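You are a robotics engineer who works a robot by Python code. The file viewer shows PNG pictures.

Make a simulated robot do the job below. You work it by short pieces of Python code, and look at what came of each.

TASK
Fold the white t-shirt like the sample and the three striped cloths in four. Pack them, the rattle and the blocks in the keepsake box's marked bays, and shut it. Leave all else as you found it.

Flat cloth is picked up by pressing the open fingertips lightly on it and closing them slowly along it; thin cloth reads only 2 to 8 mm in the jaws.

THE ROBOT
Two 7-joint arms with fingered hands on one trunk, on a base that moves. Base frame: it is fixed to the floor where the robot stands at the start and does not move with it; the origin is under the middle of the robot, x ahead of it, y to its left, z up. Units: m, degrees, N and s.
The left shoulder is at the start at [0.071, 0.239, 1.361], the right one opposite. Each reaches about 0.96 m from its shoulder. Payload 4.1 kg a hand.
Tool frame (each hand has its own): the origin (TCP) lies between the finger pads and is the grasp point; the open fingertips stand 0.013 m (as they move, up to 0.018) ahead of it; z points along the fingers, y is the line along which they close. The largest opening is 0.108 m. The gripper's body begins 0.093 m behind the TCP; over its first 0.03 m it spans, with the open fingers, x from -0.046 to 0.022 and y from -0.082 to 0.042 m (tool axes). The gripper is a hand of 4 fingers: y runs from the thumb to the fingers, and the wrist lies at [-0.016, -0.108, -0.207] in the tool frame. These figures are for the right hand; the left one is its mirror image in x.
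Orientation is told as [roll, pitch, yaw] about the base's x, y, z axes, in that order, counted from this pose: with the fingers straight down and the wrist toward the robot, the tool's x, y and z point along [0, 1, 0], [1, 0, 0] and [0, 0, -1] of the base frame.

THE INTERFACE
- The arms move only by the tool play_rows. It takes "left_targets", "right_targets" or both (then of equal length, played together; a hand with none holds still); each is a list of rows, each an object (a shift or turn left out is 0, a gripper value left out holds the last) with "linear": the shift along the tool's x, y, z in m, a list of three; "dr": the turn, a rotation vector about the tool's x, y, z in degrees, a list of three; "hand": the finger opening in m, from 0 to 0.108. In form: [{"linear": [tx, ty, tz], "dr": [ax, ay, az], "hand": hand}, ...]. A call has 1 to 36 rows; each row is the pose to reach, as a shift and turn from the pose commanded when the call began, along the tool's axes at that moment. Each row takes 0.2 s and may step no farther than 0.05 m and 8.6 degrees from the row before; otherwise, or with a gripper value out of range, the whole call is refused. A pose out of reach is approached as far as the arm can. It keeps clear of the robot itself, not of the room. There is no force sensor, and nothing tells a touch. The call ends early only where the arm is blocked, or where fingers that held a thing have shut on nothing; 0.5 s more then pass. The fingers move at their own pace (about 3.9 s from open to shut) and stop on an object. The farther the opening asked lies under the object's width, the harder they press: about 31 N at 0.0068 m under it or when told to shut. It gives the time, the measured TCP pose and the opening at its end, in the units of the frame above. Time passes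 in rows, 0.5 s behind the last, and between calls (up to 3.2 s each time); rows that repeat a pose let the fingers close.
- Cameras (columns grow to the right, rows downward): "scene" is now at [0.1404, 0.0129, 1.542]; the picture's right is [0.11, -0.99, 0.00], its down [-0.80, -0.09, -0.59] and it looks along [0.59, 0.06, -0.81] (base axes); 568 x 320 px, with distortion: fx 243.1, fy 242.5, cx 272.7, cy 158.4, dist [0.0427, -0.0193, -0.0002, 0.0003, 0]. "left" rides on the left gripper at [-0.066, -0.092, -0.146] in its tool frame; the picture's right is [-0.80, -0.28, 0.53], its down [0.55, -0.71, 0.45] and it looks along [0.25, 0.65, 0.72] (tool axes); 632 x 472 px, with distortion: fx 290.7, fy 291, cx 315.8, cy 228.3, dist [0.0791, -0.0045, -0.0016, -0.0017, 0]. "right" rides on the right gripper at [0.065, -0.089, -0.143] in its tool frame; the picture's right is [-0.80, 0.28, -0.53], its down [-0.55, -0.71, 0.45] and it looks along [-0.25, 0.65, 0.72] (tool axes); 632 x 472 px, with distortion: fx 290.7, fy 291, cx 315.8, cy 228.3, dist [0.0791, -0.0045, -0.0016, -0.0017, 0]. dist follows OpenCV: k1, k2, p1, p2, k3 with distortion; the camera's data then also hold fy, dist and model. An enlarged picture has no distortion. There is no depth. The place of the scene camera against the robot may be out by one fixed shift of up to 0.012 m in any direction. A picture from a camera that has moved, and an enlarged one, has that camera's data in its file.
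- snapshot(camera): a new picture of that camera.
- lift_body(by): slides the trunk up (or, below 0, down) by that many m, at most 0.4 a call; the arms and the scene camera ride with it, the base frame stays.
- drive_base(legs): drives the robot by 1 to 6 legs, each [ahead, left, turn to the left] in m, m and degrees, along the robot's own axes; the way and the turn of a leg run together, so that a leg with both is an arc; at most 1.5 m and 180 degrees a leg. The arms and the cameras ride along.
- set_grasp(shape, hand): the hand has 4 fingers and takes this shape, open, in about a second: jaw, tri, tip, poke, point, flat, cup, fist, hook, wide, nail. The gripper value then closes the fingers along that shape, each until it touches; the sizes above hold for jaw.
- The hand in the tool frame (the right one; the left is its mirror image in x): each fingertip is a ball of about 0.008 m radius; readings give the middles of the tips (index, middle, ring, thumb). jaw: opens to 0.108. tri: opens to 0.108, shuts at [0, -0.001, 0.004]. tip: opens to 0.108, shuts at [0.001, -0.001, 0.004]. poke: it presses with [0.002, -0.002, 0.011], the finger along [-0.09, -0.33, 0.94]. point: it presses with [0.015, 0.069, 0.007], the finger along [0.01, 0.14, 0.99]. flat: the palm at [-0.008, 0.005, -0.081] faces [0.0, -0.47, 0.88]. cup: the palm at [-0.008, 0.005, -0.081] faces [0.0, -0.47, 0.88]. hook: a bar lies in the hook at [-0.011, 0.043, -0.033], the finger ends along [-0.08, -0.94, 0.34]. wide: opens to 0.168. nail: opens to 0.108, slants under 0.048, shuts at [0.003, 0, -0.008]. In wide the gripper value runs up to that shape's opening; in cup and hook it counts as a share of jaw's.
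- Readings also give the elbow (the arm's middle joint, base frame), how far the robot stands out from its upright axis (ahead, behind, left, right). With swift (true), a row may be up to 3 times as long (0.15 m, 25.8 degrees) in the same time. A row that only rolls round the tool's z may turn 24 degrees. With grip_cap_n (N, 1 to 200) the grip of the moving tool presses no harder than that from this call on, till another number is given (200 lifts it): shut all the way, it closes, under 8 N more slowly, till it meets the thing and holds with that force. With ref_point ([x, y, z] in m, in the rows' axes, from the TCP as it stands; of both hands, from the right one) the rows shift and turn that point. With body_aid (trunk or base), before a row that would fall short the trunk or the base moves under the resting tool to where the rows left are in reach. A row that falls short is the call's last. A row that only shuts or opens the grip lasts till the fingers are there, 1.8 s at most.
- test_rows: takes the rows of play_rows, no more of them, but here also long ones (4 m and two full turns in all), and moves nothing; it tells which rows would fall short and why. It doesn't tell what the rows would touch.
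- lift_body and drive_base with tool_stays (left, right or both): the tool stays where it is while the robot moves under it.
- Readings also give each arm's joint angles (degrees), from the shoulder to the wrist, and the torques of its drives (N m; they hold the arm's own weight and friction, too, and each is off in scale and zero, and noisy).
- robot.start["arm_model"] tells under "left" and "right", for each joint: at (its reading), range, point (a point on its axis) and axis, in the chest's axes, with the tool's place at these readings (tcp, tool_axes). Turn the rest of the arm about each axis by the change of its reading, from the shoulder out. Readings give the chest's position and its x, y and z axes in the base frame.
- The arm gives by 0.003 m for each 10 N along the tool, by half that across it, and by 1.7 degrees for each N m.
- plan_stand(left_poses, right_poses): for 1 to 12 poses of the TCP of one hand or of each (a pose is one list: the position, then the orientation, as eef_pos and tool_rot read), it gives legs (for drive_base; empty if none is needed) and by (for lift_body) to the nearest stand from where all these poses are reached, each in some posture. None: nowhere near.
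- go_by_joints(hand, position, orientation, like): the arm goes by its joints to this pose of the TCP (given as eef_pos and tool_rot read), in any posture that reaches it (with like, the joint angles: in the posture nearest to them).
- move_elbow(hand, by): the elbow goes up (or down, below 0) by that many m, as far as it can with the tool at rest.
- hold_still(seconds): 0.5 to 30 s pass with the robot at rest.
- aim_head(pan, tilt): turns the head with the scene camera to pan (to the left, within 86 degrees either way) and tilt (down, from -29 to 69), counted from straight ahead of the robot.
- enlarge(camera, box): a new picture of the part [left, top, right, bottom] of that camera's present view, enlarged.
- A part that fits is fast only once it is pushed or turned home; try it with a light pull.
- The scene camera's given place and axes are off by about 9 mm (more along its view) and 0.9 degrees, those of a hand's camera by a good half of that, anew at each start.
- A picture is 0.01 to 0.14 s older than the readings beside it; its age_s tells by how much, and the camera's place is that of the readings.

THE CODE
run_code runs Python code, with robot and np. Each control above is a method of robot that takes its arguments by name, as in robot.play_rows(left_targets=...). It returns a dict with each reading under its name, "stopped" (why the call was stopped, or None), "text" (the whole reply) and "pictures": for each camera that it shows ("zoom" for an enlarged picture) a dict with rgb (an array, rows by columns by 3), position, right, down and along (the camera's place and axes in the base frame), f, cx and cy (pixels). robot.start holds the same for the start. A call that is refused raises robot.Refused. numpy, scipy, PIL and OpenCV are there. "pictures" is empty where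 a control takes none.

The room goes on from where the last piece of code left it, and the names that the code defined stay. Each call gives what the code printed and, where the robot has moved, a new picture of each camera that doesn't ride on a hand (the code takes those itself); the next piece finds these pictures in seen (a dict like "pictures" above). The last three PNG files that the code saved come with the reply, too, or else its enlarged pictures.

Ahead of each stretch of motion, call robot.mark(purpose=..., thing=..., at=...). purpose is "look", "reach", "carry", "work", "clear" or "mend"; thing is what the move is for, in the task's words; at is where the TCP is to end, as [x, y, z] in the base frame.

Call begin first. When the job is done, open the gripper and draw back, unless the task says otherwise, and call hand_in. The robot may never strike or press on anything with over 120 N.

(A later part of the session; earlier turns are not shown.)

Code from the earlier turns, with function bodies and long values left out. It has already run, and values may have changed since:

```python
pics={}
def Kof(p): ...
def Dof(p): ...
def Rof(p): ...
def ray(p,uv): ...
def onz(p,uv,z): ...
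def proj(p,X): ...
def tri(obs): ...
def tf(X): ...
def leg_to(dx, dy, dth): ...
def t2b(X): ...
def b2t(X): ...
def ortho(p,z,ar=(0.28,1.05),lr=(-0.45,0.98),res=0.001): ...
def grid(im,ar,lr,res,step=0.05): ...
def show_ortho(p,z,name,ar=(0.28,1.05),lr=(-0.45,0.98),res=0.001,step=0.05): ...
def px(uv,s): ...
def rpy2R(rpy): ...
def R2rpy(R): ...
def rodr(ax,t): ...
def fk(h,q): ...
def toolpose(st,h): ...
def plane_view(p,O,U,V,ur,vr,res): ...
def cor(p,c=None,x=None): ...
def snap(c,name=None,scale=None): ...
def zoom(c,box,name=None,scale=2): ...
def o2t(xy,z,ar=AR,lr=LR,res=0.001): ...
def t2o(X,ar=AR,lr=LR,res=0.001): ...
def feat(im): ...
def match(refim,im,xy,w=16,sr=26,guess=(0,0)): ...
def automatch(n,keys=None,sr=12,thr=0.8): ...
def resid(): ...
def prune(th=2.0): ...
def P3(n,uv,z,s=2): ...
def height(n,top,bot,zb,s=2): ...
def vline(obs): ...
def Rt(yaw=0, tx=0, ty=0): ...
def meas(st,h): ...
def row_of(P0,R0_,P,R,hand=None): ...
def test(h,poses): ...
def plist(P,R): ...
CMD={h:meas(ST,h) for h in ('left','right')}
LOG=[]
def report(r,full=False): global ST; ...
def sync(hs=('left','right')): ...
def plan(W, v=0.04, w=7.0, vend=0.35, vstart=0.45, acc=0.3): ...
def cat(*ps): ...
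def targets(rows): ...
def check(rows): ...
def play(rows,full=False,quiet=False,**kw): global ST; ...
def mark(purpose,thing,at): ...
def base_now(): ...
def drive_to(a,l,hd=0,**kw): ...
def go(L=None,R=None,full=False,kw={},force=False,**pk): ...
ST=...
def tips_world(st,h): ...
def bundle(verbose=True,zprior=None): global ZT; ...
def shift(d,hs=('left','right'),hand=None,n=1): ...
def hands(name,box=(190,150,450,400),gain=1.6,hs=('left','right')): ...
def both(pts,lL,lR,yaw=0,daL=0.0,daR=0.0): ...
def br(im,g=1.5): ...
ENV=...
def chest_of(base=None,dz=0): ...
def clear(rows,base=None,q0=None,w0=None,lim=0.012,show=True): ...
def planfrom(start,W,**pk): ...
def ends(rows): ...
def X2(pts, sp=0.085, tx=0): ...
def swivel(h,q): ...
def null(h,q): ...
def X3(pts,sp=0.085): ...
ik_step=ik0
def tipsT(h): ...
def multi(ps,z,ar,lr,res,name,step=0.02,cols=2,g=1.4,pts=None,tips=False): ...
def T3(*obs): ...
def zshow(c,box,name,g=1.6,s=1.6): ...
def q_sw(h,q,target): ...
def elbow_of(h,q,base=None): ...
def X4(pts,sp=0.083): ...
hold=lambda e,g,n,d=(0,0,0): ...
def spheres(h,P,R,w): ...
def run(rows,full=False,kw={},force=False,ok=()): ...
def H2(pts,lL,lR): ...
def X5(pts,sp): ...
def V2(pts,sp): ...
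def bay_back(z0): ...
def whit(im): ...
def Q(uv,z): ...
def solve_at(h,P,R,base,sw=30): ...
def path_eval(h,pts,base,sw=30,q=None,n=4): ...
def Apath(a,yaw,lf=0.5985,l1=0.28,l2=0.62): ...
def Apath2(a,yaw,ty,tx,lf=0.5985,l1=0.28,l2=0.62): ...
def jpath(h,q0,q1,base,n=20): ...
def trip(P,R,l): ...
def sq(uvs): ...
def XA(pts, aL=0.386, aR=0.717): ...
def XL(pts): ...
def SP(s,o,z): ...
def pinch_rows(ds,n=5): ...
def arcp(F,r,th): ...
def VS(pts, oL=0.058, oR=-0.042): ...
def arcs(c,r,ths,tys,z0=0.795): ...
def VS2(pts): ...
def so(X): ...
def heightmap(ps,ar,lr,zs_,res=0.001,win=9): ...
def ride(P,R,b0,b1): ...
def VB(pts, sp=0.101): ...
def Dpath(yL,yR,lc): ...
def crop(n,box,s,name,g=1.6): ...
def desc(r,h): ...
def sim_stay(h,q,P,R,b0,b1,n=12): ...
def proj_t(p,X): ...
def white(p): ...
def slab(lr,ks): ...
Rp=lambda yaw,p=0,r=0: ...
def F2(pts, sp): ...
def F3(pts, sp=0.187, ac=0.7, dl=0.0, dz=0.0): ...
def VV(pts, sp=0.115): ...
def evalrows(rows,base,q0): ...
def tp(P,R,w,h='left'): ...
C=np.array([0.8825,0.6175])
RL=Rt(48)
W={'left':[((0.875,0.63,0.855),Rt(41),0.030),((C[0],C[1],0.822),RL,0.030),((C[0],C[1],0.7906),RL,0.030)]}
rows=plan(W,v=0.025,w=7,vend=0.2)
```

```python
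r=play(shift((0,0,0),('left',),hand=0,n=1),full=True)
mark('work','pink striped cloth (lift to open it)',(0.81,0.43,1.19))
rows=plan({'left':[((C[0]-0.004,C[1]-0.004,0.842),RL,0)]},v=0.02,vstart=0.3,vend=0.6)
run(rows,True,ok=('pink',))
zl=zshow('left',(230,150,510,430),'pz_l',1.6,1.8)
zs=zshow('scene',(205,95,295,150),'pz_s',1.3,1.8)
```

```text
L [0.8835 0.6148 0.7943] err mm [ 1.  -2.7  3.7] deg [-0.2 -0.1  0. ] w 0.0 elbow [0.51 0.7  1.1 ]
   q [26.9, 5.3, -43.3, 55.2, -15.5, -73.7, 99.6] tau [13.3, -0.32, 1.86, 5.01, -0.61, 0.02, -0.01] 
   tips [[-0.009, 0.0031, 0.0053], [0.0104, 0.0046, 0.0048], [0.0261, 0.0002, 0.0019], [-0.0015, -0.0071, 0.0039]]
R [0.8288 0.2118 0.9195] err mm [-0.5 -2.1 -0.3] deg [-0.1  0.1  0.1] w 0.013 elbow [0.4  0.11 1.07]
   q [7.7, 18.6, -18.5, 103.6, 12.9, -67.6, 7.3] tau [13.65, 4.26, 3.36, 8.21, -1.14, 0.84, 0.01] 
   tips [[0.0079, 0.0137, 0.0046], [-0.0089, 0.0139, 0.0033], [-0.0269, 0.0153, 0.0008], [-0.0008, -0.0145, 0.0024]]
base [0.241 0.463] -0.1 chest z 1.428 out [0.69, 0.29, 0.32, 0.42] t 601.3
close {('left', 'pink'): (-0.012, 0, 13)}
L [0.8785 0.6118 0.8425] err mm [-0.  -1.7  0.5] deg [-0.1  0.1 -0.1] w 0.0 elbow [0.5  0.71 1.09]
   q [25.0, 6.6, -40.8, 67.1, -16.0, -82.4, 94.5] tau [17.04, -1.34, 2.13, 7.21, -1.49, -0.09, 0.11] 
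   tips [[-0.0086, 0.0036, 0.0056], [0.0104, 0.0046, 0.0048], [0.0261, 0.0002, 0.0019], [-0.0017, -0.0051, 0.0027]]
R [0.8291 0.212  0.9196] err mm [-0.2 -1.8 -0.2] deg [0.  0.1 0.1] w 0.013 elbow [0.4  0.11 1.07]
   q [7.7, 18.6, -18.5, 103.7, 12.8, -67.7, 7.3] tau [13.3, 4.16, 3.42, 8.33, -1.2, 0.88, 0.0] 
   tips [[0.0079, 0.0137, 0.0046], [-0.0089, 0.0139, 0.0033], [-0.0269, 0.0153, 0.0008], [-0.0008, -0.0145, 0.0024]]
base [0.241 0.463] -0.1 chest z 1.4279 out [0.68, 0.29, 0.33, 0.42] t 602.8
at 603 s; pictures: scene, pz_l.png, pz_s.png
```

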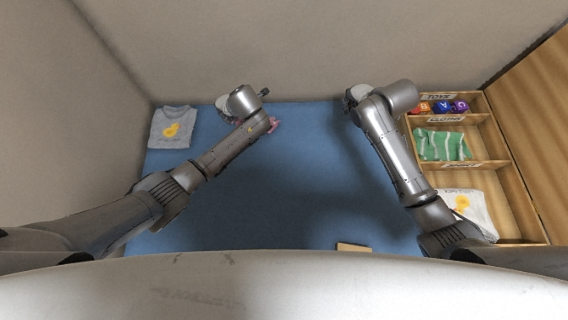

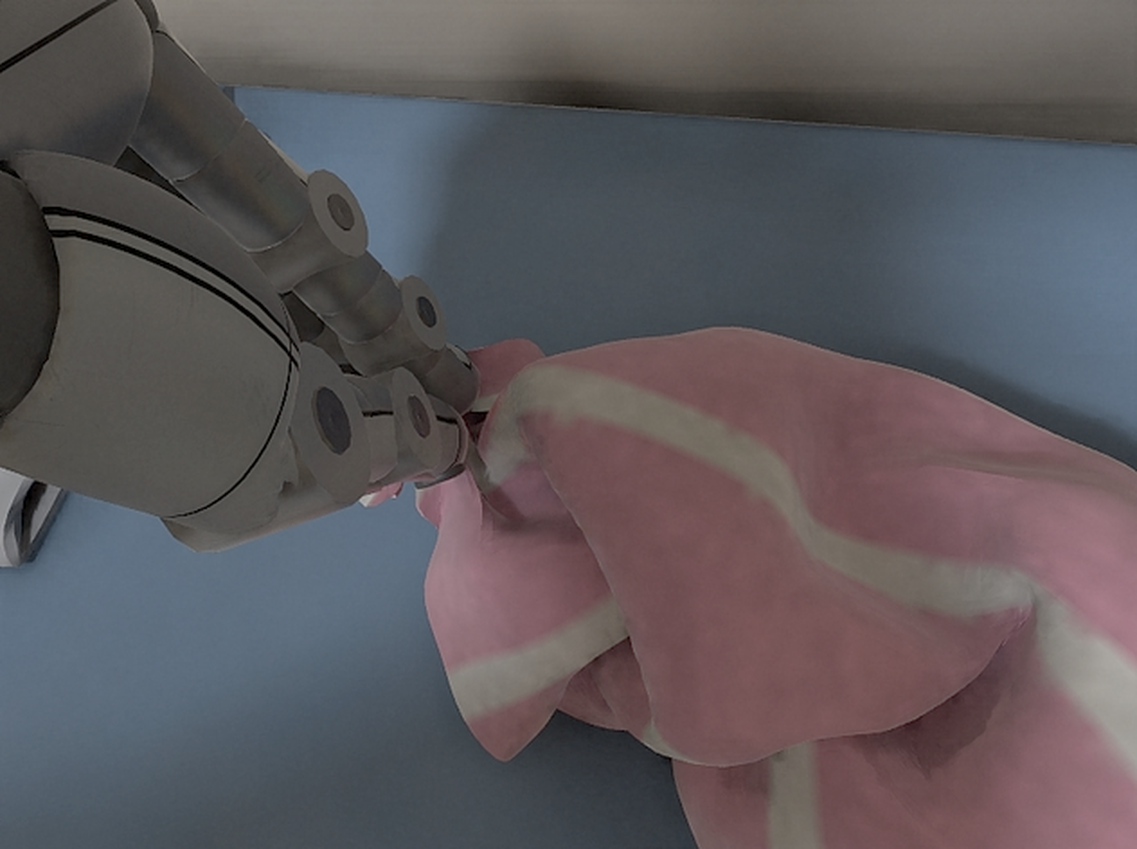

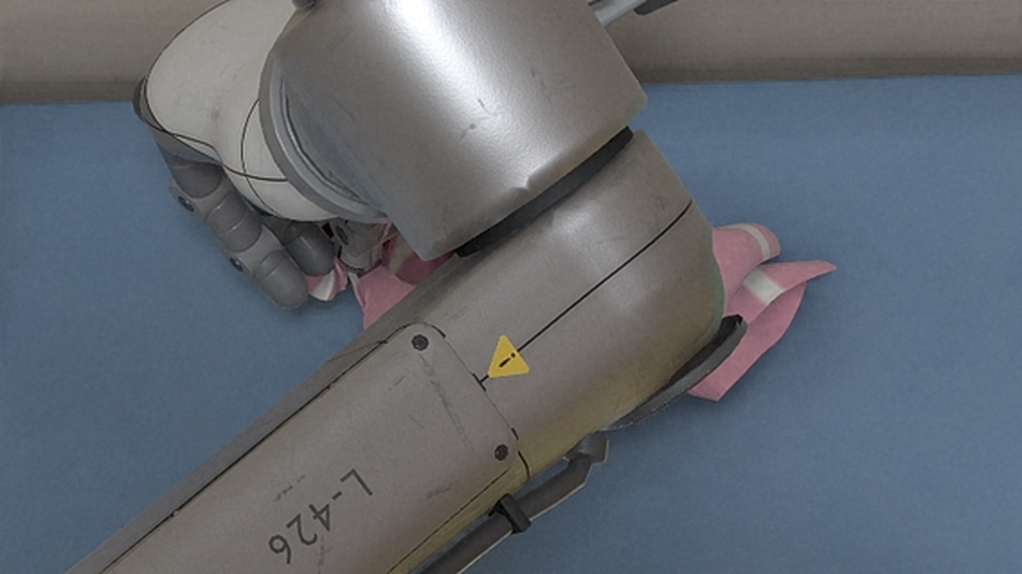

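```python
ENV.pop('pink',None)
a,l,yw,ty=0.81,0.43,-30,28
W={'left':[((0.86,0.575,0.96),Rt(30,0,ty*0.25),0),((0.83,(0.575+l)/2,1.08),Rt((30+yw)/2,0,ty*0.65),0),((a,l,1.19),Rt(yw,0,ty),0)]}
rows=plan(W,v=0.028,w=6,vend=0.2); clear(rows,lim=0.08)
run(rows,True)
s=snap('scene','pk_s',2.2); l_=snap('left','pk_l',1.6); r=snap('right','pk_r',1.6)
```

```text
left ik worst [ 0.     0.005 17.   ] q end [ 34.  25. -54. 128.  -1. -73.  49.] elbow end [0.56 0.81 1.15] l range [0.71 0.81]
close: {('left', 'table'): (0.078, 0, 13), ('left', 'backwall'): (0.078, 0, 6), ('left', 'leftwall'): (0.064, 17, 25)}
close {}
L [0.809  0.4282 1.1903] err mm [-1.  -1.8  0.3] deg [ 0.2  0.1 -0.1] w 0.0 elbow [0.56 0.81 1.15]
   q [34.6, 24.8, -54.4, 128.3, -1.7, -74.6, 49.3] tau [15.56, 1.28, 5.61, 6.34, -1.43, 0.8, 0.1] 
   tips [[-0.0086, 0.0036, 0.0056], [0.0104, 0.0046, 0.0048], [0.0261, 0.0002, 0.0019], [-0.0021, -0.0039, 0.0022]]
R [0.8292 0.2123 0.9195] err mm [-0.2 -1.5 -0.3] deg [0.  0.1 0.1] w 0.013 elbow [0.4  0.11 1.07]
   q [7.7, 18.6, -18.5, 103.7, 12.8, -67.7, 7.3] tau [13.17, 4.5, 3.35, 8.12, -1.14, 0.84, 0.02] 
   tips [[0.0079, 0.0137, 0.0046], [-0.0089, 0.0139, 0.0033], [-0.0269, 0.0153, 0.0008], [-0.0008, -0.0145, 0.0024]]
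base [0.241 0.463] -0.1 chest z 1.4281 out [0.65, 0.29, 0.43, 0.42] t 607.1
at 608 s; pictures: scene, pk_s.png, pk_l.png, pk_r.png
```

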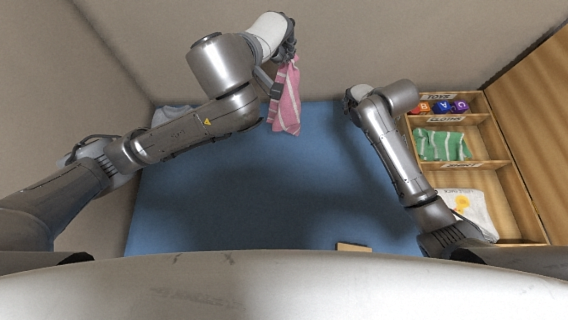

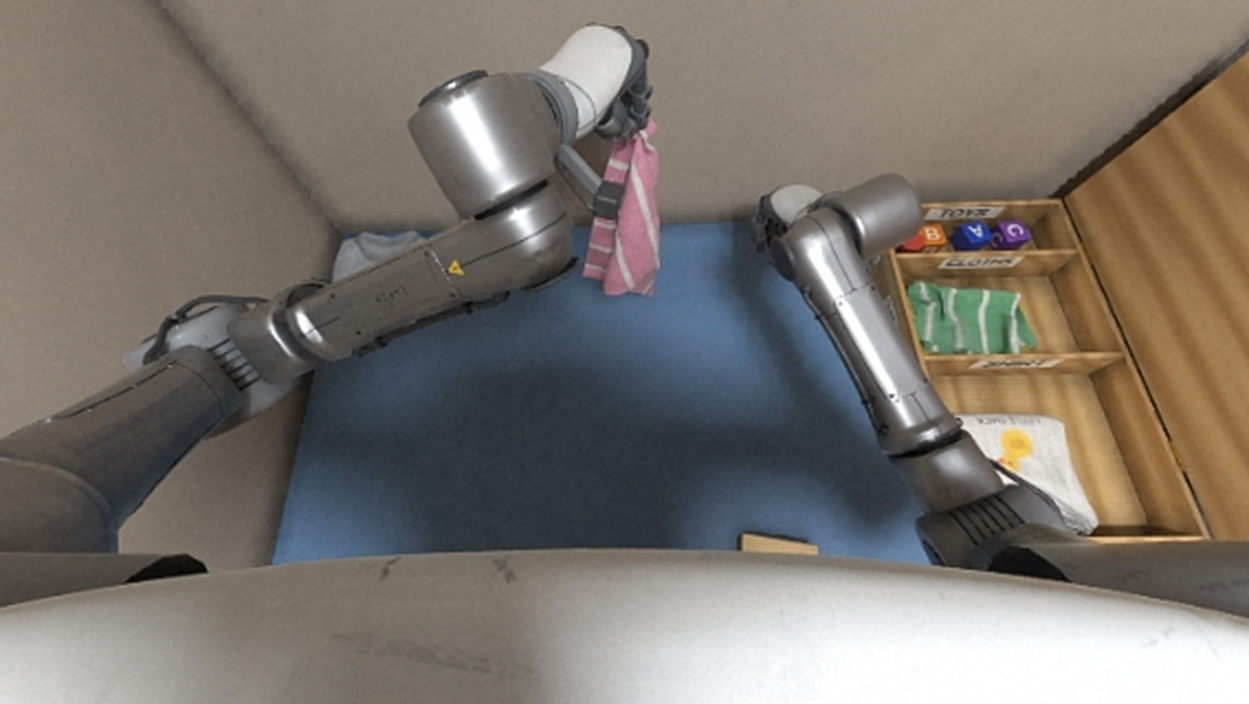

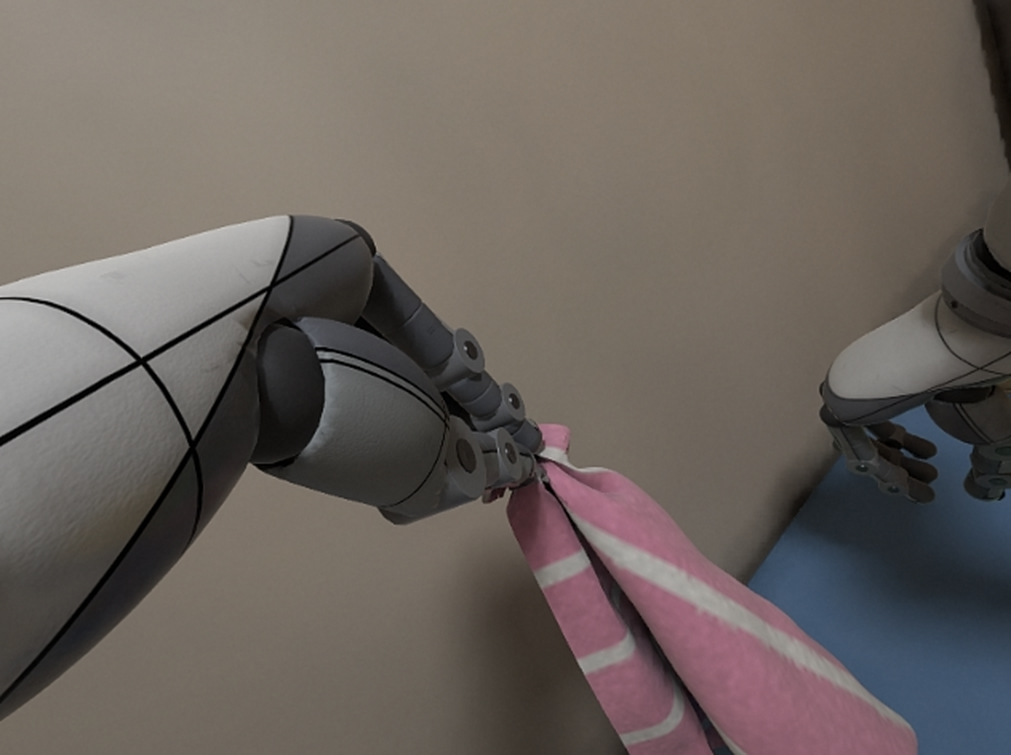

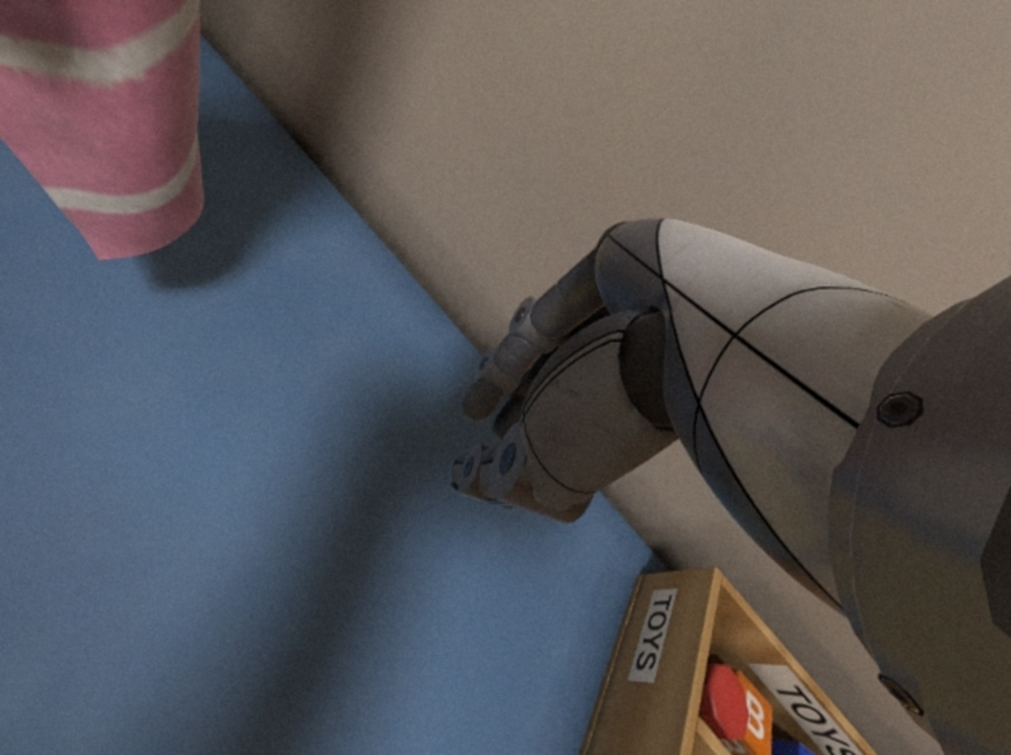

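```python
zs=zshow('scene',(225,45,335,145),'pz_s',1.2,2.4)
zl=zshow('left',(300,240,632,472),'pz_l',1.4,1.8)
zr=zshow('right',(0,0,240,190),'pz_r',1.4,1.6)
print(b2t(pics['pz_s']['position']),b2t(pics['pz_l']['position']),b2t(pics['pz_r']['position']))
```

```text
[0.3677 0.4595 1.5925] [0.6476 0.4457 1.2765] [0.7235 0.2561 1.0597]
at 611 s; pictures: pz_s.png, pz_l.png, pz_r.png
```

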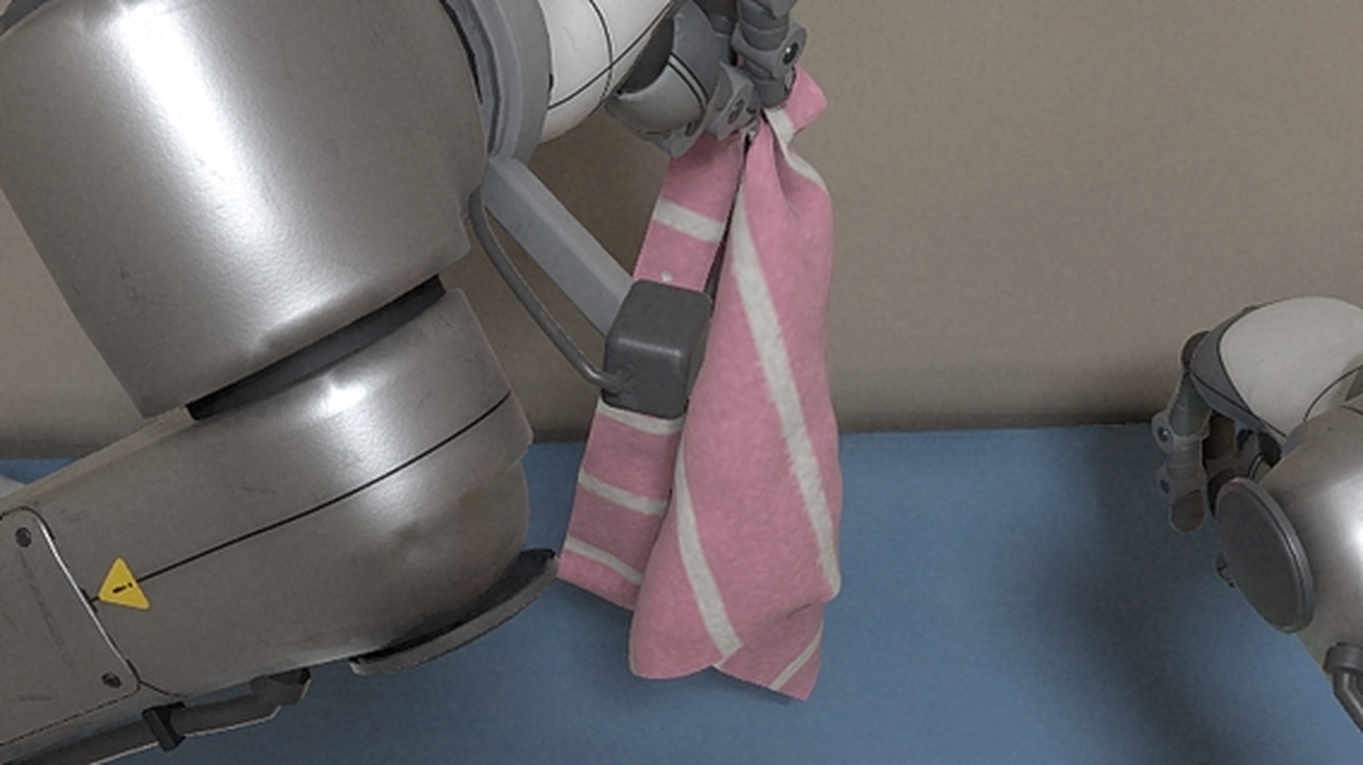

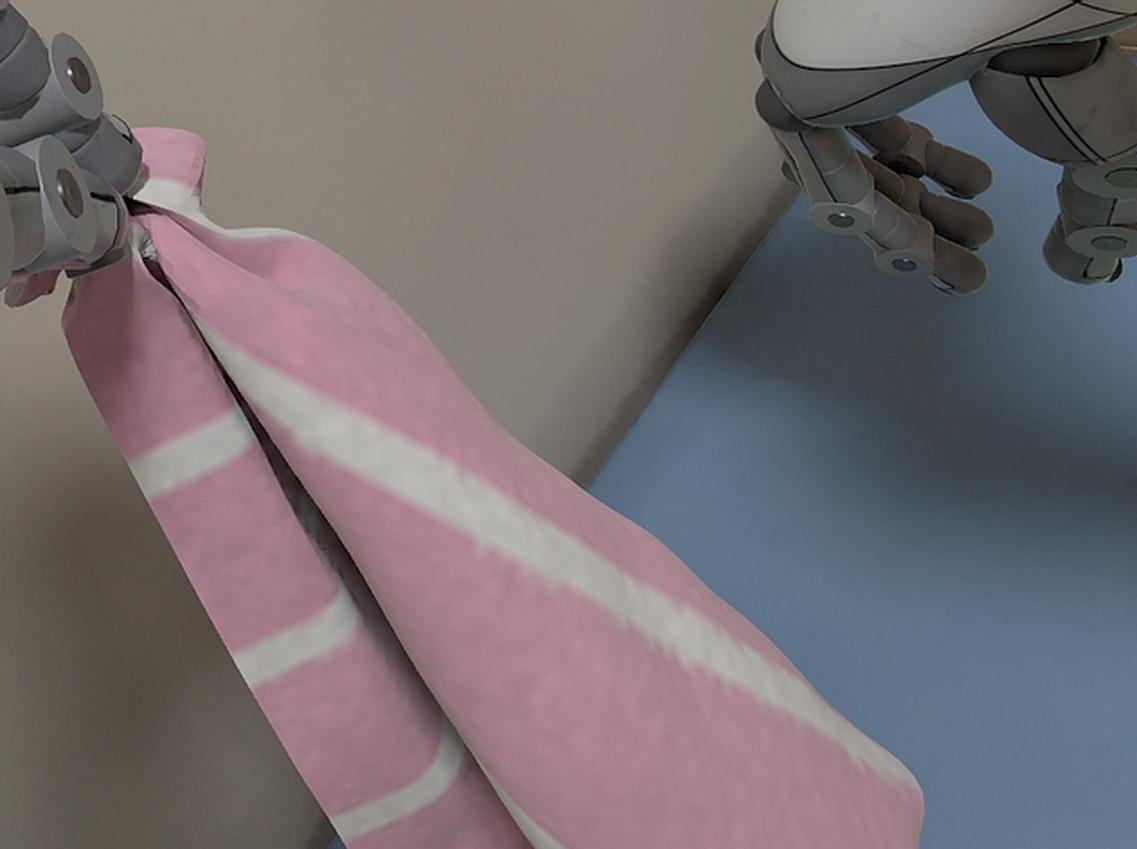

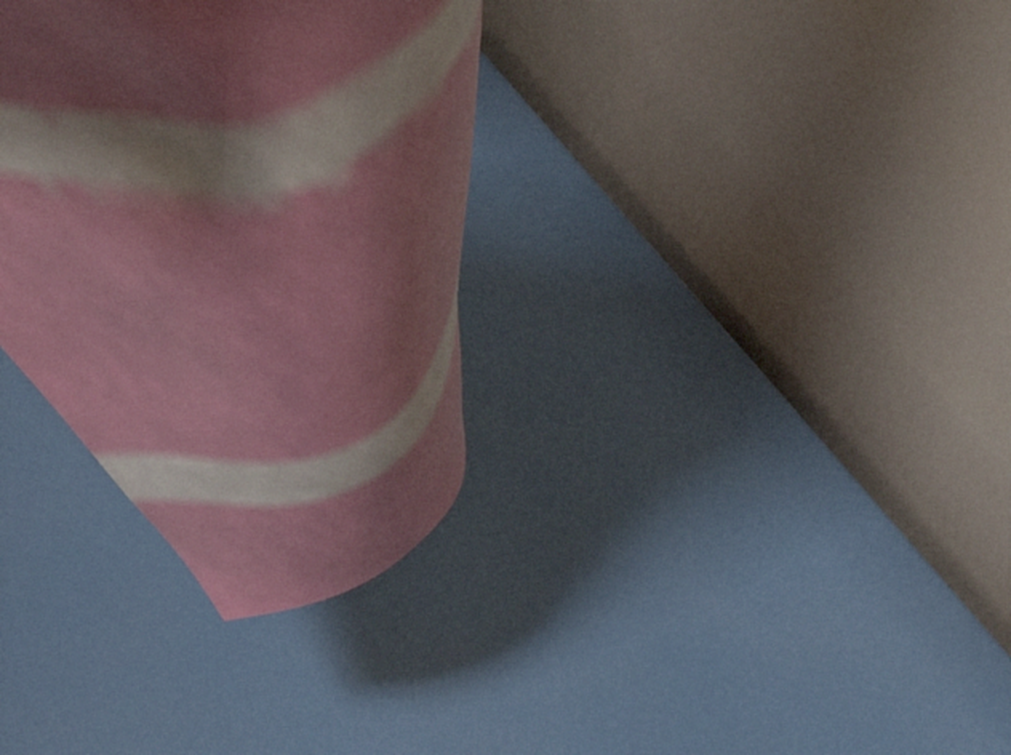

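```python
print('P3',T3(('pz_s',(808,700),2.4),('pz_r',(225,620),1.6)))
print('s3 edge',T3(('pz_s',(655,208),2.4),('pz_l',(140,478),1.8)))
print('flute r',T3(('pz_s',(838,590),2.4),('pz_l',(920,795),1.8)))
for z in (0.88,0.90,0.92): print('P2',z,np.round(P3('pz_s',(557,575),z,2.4),3),'fluteL',np.round(P3('pz_s',(635,672),z+0.02,2.4),3))
b0=(*base_now()[0],base_now()[1]); print(b0)
b1=(0.207,0.25,0.0)
st={h:ride(*CMD[h],b0,b1) for h in CMD}; print({h:np.round(st[h][0],3) for h in st})
def Rl(yaw,lean,dirn): # fingers lean by `lean` toward heading dirn
    return Rp(yaw,lean*np.cos(np.radians(dirn)),lean*np.sin(np.radians(dirn)))
WL=[((0.73,0.215,1.185),Rl(15,26,-15),0),((0.70,0.24,1.165),Rl(50,24,0),0),((0.69,0.35,1.07),Rl(60,18,15),0),((0.69,0.50,0.94),Rl(60,10,30),0),((0.69,0.625,0.835),Rl(60,5,60),0)]
WR=[(None,None,None)]*5
rows=planfrom(st,{'left':WL,'right':WR},v=0.03,w=6)
info=clear(rows,base=(*b1,1.428),lim=0.08); print(len(rows['left']))
```

```text
P3 (array([0.7985, 0.385 , 0.8359]), [[0.0, 0.1], [0.2, -0.2]])
s3 edge (array([0.8118, 0.4517, 1.1368]), [[-0.1, 0.0], [0.1, -0.2]])
flute r (array([0.7601, 0.3869, 0.988 ]), [[-2.3, 1.1], [-0.1, -7.5]])
P2 0.88 [0.841 0.499 0.88 ] fluteL [0.778 0.464 0.9  ]
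P2 0.9 [0.828 0.498 0.9  ] fluteL [0.767 0.464 0.92 ]
P2 0.92 [0.815 0.496 0.92 ] fluteL [0.755 0.463 0.94 ]
(np.float64(0.24054495111819474), np.float64(0.4627875284529017), -0.10000000000000142)
{'left': array([0.777, 0.218, 1.19 ]), 'right': array([0.796, 0.002, 0.92 ])}
left ik worst [ 0.     0.019 31.   ] q end [ -3.  16. -21.  92. -28. -78.  87.] elbow end [0.28 0.58 1.06] l range [0.35 0.59]
right ik worst [0.    0.008 0.   ] q end [  8.  19. -18. 102.  13. -67.   7.] elbow end [ 0.37 -0.1   1.07] l range [-0.1 -0.1]
close: {('left', 'table'): (0.057, 31, 13), ('right', 'boxL'): (0.058, 0, 1), ('right', 'div1'): (0.07, 31, 1)}
32
at 611 s; pictures: none, as the robot has not moved
```

```python
mark('carry','pink striped cloth (to the free table)',(0.777,0.218,1.19))
drive_to(0.207,0.25,0)
WL=[((0.735,0.215,1.18),Rl(15,26,-15),0),((0.70,0.235,1.15),Rl(52,24,0),0),((0.69,0.345,1.055),Rl(60,18,15),0),((0.69,0.49,0.935),Rl(60,10,30),0),((0.69,0.615,0.835),Rl(60,5,60),0)]
rows=plan({'left':WL},v=0.025,w=5,vend=0.25); print(check(rows)); clear(rows,lim=0.08)
zs=zshow('scene',(225,45,335,145),'pz_s',1.2,2.0)
```

```text
L [0.7763 0.2134 1.1901] err mm [0. 0. 0.] deg [0. 0. 0.] w 0.0 elbow [0.52 0.6  1.15]
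R [ 0.7962 -0.0023  0.9194] err mm [0. 0. 0.] deg [0. 0. 0.] w 0.013 elbow [ 0.36 -0.1   1.07]
base [0.206 0.248] 0.0 chest z 1.4281 out [0.65, 0.29, 0.43, 0.42] t 613.6
(38, ["left hand would fall short: row 14, 15, 16, 17, 18, 19, 20, 21, 22 (row 14: the arm would meet the robot's body; short by 0.008 m and 6.0 degrees; another posture of the arm reaches the last pose; with body_aid the robot looks for a place from which the rows are in reach)"])
left ik worst [ 0.     0.029 14.   ] q end [ -3.  17. -23.  93. -28. -79.  88.] elbow end [0.29 0.58 1.06] l range [0.35 0.59]
close: {('left', 'table'): (0.057, 37, 13)}
at 614 s; pictures: scene, pz_s.png
```

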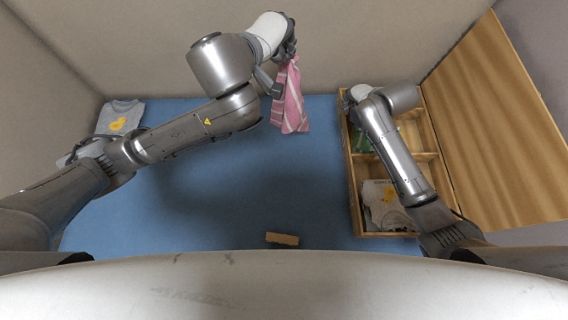

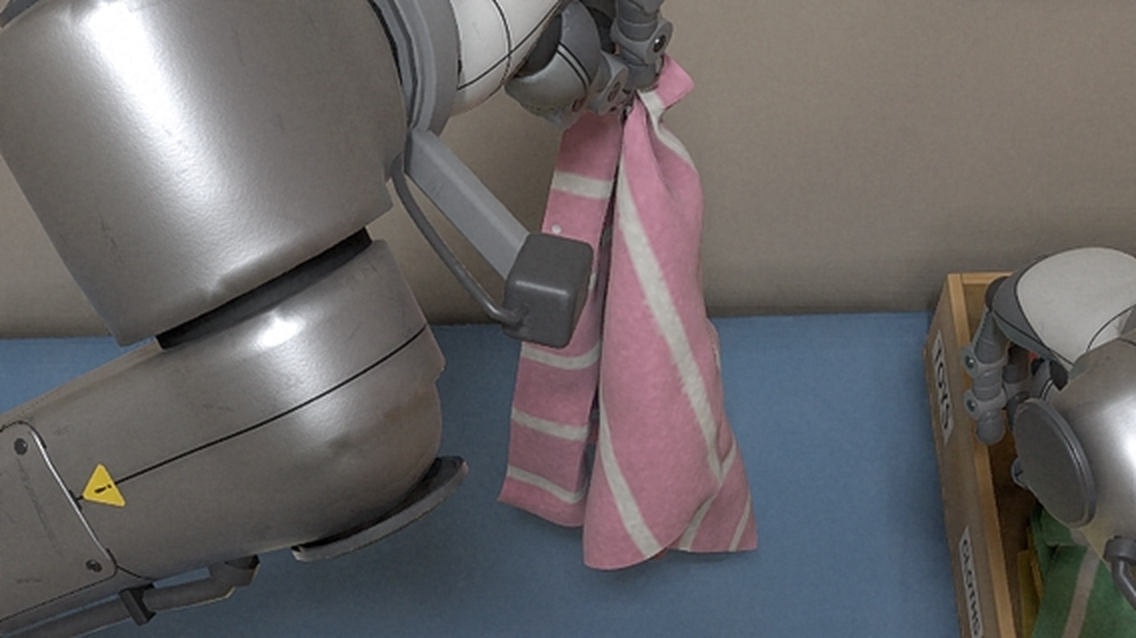

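```python
def layv(a0,y1,y2,l0=0.245,ln=20):
    return [((0.755,0.225,1.18),Rl((y1-30)/2,24,-15),0),((a0,l0,1.15),Rl(y1,ln,0),0),((a0-0.01,l0+0.11,1.055),Rl(y2,ln*0.7,10),0),((a0-0.015,l0+0.255,0.935),Rl(y2+3,ln*0.4,20),0),((a0-0.02,l0+0.38,0.835),Rl(y2+3,4,40),0)]
for args in [(0.73,45,52),(0.72,40,48),(0.73,50,55,0.26,12),(0.74,52,58,0.26,15)]:
    rows=plan({'left':layv(*args)},v=0.025,w=5,vend=0.25); print(args,check(rows)); clear(rows,lim=0.08)
zs=zshow('scene',(225,45,335,145),'pz_s',1.2,2.0)
```

```text
(0.73, 45, 52) (37, ['left hand would fall short: row 16, 17, 18, 19 (row 16: joint 6, 7 at its end (1 is at the shoulder); short by 0.018 m and 5.0 degrees; another posture of the arm reaches the last pose; with body_aid the robot looks for a place from which the rows are in reach)'])
left ik worst [ 0.    0.03 11.  ] q end [ -2.  19. -22.  92. -24. -74.  84.] elbow end [0.3  0.6  1.06] l range [0.37 0.6 ]
close: {('left', 'table'): (0.058, 36, 13)}
(0.72, 40, 48) (36, ['left hand would fall short: row 15, 16, 17, 18, 19 (row 15: joint 6, 7 at its end (1 is at the shoulder); short by 0.009 m and 3.0 degrees; another posture of the arm reaches the last pose; with body_aid the robot looks for a place from which the rows are in reach)'])
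left ik worst [ 0.     0.031 11.   ] q end [ -4.  22. -24.  94. -22. -73.  84.] elbow end [0.28 0.62 1.07] l range [0.38 0.62]
close: {('left', 'table'): (0.058, 35, 13)}
(0.73, 50, 55, 0.26, 12) (39, ['every row is in reach'])
left ik worst [ 0.     0.047 16.   ] q end [ -3.  11. -11.  90. -29. -71.  77.] elbow end [0.29 0.55 1.05] l range [0.32 0.59]
close: {('left', 'table'): (0.058, 38, 13)}
(0.74, 52, 58, 0.26, 15) (39, ['left hand would fall short: row 17, 18, 19 (row 17: joint 6, 7 at its end (1 is at the shoulder); short by 0.022 m and 4.0 degrees; another posture of the arm reaches the last pose; with body_aid the robot looks for a place from which the rows are in reach)'])
left ik worst [ 0.     0.039 12.   ] q end [ -1.  12. -12.  88. -28. -74.  81.] elbow end [0.31 0.55 1.05] l range [0.33 0.59]
close: {('left', 'table'): (0.058, 38, 13)}
at 618 s; pictures: scene, pz_s.png
```

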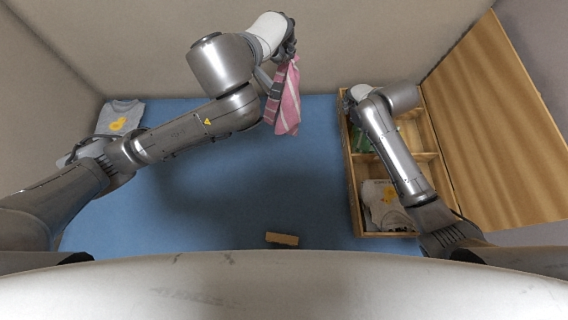

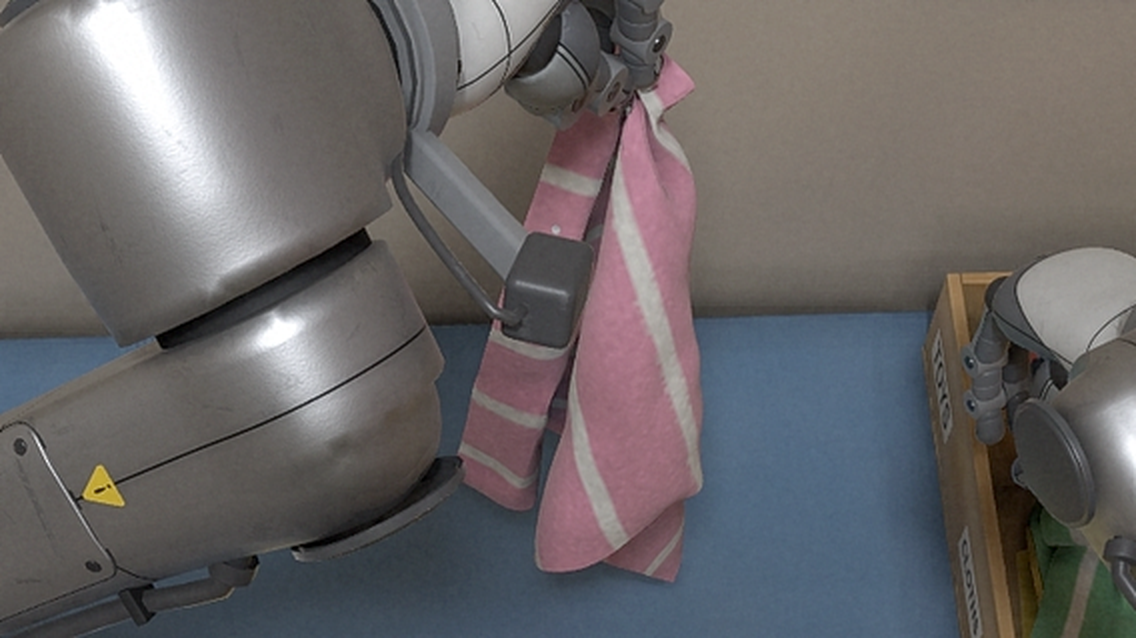

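```python
def qs(rows,h,every=3):
    b=(*base_now()[0],base_now()[1],ST['chest position'][2]); cp,cR=chest_of(b); q=np.array(ST[h+'_joint angles'],float); out=[]
    for P,R,g in rows[h]:
        q,ep,er,J=ik_step(h,q,cR.T@(P-cp),cR.T@R); out.append(np.r_[np.round(q),np.round(cp+cR@J[3],2)])
    return np.array(out)[::every]
np.set_printoptions(suppress=True,linewidth=160)
def layv(a0,y1,y2,l0=0.245,ln=20,dn=-15):
    return [((0.755,0.225,1.18),Rl((y1-30)/2,(28+ln)/2,-20),0),((a0,l0,1.15),Rl(y1,ln,dn),0),((a0-0.01,l0+0.11,1.055),Rl(y2,ln*0.9,dn+10),0),((a0-0.015,l0+0.255,0.935),Rl(y2+3,ln*0.55,dn+25),0),((a0-0.02,l0+0.38,0.835),Rl(y2+3,6,40),0)]
for args in [(0.73,45,52,0.245,32,-20),(0.73,42,50,0.245,30,10),(0.73,50,55,0.245,32,15)]:
    rows=plan({'left':layv(*args)},v=0.025,w=5,vend=0.25); print(args,check(rows)); print(qs(rows,'left',4))
```

```text
(0.73, 45, 52, 0.245, 32, -20) (37, ['every row is in reach'])
[[  34.     23.    -54.    127.     -3.    -75.     51.      0.52    0.59    1.15]
 [  30.     15.    -55.    125.    -19.    -87.     60.      0.49    0.54    1.11]
 [  26.      6.    -55.    121.    -32.    -97.     71.      0.46    0.49    1.09]
 [  22.     -1.    -54.    116.    -42.   -104.     82.      0.44    0.44    1.08]
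 [  15.     -3.    -52.    114.    -47.   -105.     93.      0.39    0.44    1.07]
 [   8.      6.    -49.    115.    -46.   -100.     98.      0.35    0.5     1.05]
 [   3.     13.    -44.    113.    -41.    -94.    100.      0.32    0.55    1.05]
 [   1.     19.    -40.    107.    -34.    -89.    101.      0.31    0.6     1.06]
 [   0.     25.    -36.     99.    -26.    -82.     99.      0.3     0.63    1.07]
 [   1.     28.    -34.     92.    -20.    -78.     97.      0.31    0.65    1.08]]
(0.73, 42, 50, 0.245, 30, 10) (37, ['every row is in reach'])
[[  34.     23.    -54.    127.     -3.    -75.     51.      0.52    0.59    1.15]
 [  30.     15.    -55.    125.    -17.    -86.     60.      0.49    0.54    1.11]
 [  27.      6.    -56.    121.    -32.    -98.     70.      0.47    0.49    1.09]
 [  26.     -1.    -57.    112.    -46.   -109.     79.      0.45    0.44    1.09]
 [  20.     -3.    -55.    106.    -54.   -113.     86.      0.42    0.43    1.08]
 [  13.      5.    -53.    107.    -52.   -108.     92.      0.38    0.49    1.06]
 [   7.     12.    -48.    106.    -46.   -102.     95.      0.35    0.54    1.06]
 [   4.     18.    -42.    104.    -37.    -95.     96.      0.33    0.59    1.06]
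 [   1.     25.    -37.     98.    -27.    -84.     96.      0.31    0.63    1.07]
 [   1.     28.    -34.     92.    -20.    -76.     96.      0.31    0.65    1.08]]
(0.73, 50, 55, 0.245, 32, 15) (38, ["left hand would fall short: row 16, 17 (row 16: the arm would meet the robot's body; short by 0.015 m and 4.0 degrees; another posture of the arm reaches the last pose; with body_aid the robot looks for a place from which the rows are in reach)"])
[[  34.     23.    -54.    127.     -3.    -75.     51.      0.52    0.59    1.15]
 [  30.     15.    -54.    125.    -18.    -86.     61.      0.49    0.54    1.11]
 [  26.      6.    -55.    121.    -32.    -97.     71.      0.47    0.49    1.09]
 [  25.     -2.    -56.    112.    -47.   -107.     81.      0.45    0.44    1.09]
 [  21.    -10.    -53.    100.    -60.   -113.     87.      0.42    0.39    1.08]
 [  14.     -1.    -51.    103.    -58.   -109.     92.      0.38    0.45    1.06]
 [   8.      6.    -47.    103.    -53.   -104.     95.      0.35    0.5     1.05]
 [   4.     12.    -41.    101.    -44.    -98.     96.      0.33    0.55    1.05]
 [   1.     18.    -34.     98.    -34.    -89.     96.      0.31    0.59    1.06]
 [   0.     23.    -30.     92.    -23.    -79.     95.      0.31    0.63    1.07]]
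at 621 s; pictures: scene
```

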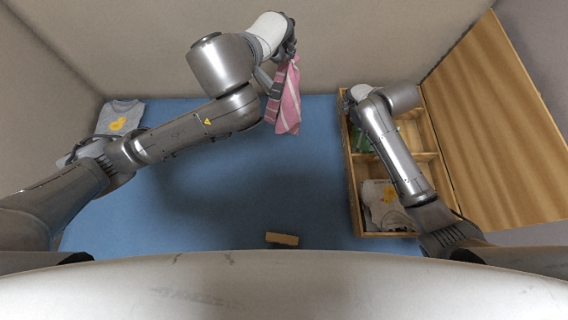

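```python
rows=plan({'left':layv(0.73,45,52,0.245,32,-20)},v=0.025,w=5,vend=0.25)
mark('work','pink striped cloth (lay it out to free its corners)',rows['left'][-1][0])
run(rows,True)
s=snap('scene','pk_s',2.2)
zs=zshow('scene',(170,100,310,185),'pz_s',1.4,2.4)
r=snap('right','pk_r',1.6)
```

```text
close {}
L [0.7096 0.6259 0.8341] err mm [-0.4  0.9 -0.9] deg [ 0.2 -0.4 -0. ] w 0.0 elbow [0.31 0.66 1.09]
   q [0.5, 30.0, -35.1, 93.8, -18.8, -77.7, 98.8] tau [8.27, 6.23, 3.7, 7.43, -1.64, -0.15, 0.1] 
   tips [[-0.0098, 0.0055, 0.0044], [0.011, 0.0044, 0.0051], [0.0271, 0.0047, 0.0012], [-0.0026, -0.0042, 0.0025]]
R [ 0.7963 -0.001   0.9197] err mm [0.1 1.3 0.3] deg [ 0.  -0.1 -0. ] w 0.013 elbow [ 0.36 -0.1   1.07]
   q [7.8, 18.6, -18.5, 103.6, 12.9, -67.7, 7.3] tau [13.62, 4.47, 3.21, 7.78, -1.13, 0.87, -0.02] 
   tips [[0.0079, 0.0137, 0.0046], [-0.0089, 0.0139, 0.0033], [-0.0269, 0.0153, 0.0008], [-0.0008, -0.0145, 0.0024]]
base [0.206 0.248] 0.0 chest z 1.4279 out [0.65, 0.29, 0.5, 0.42] t 629.7
at 630 s; pictures: scene, pk_s.png, pz_s.png, pk_r.png
```

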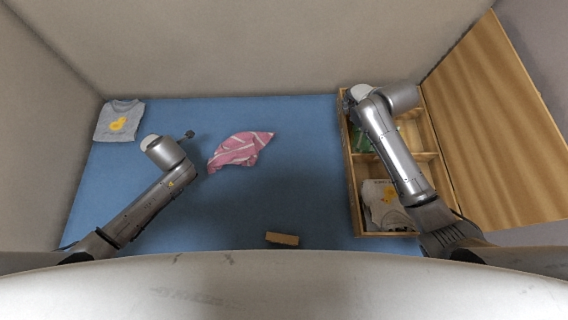

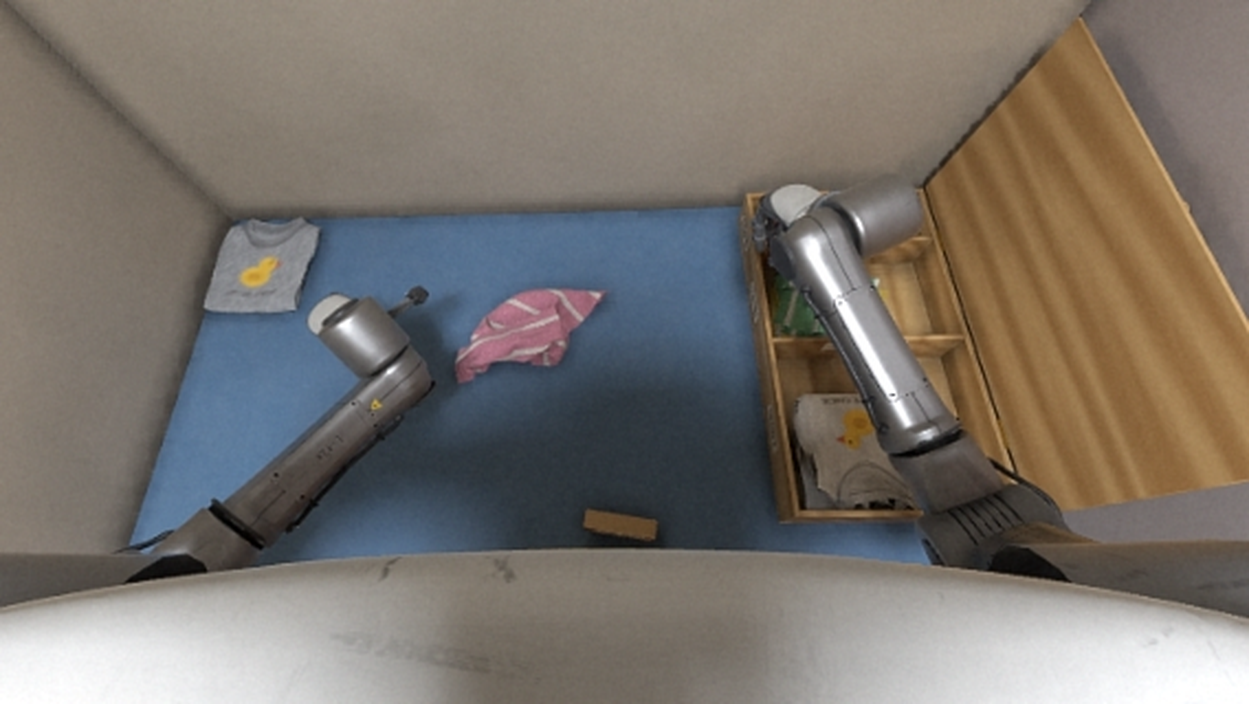

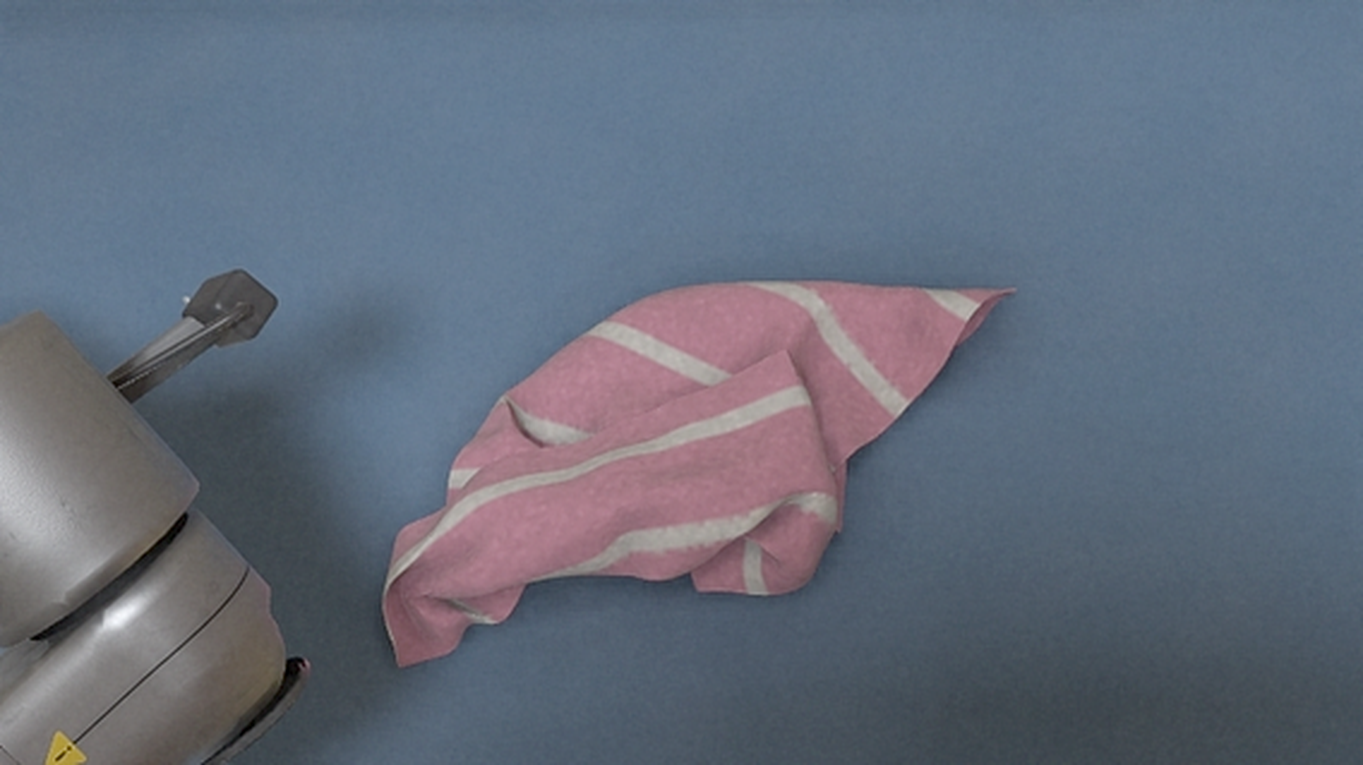

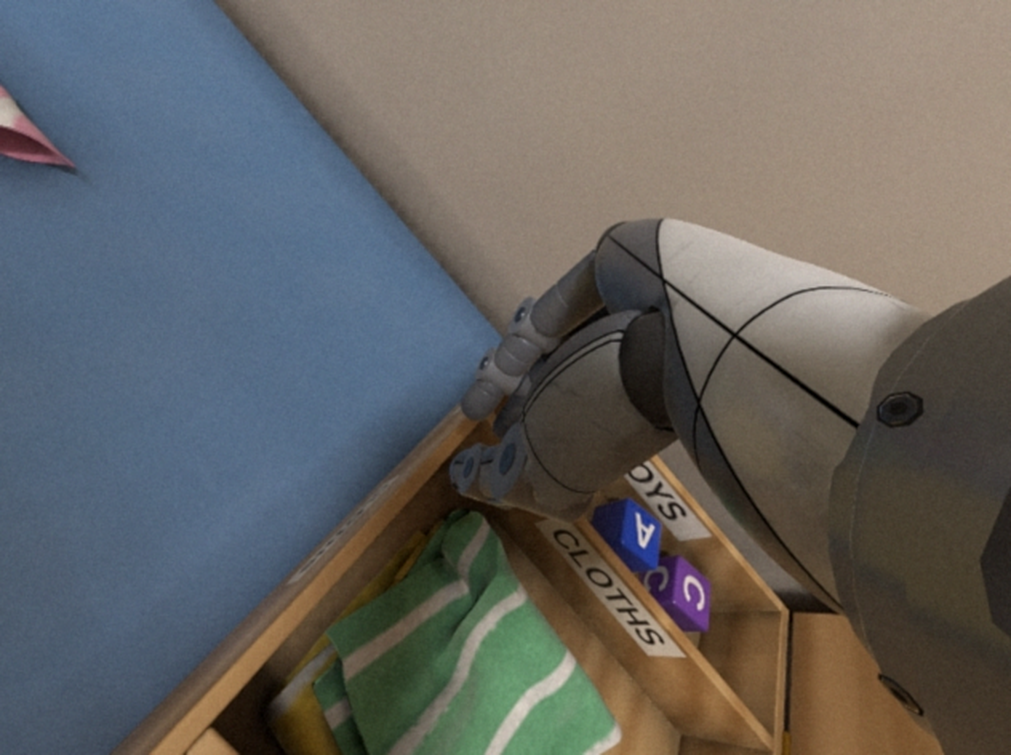

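```python
zs=zshow('scene',(200,122,282,180),'pz_s',1.5,2.4)
multi([pics['pz_s']],0.785,(0.60,0.86),(0.22,0.54),0.00025,'pm',0.02,cols=1)
l_=snap('left','pk_l',1.6)
```

```text
at 630 s; pictures: pz_s.png, pm.png, pk_l.png
```

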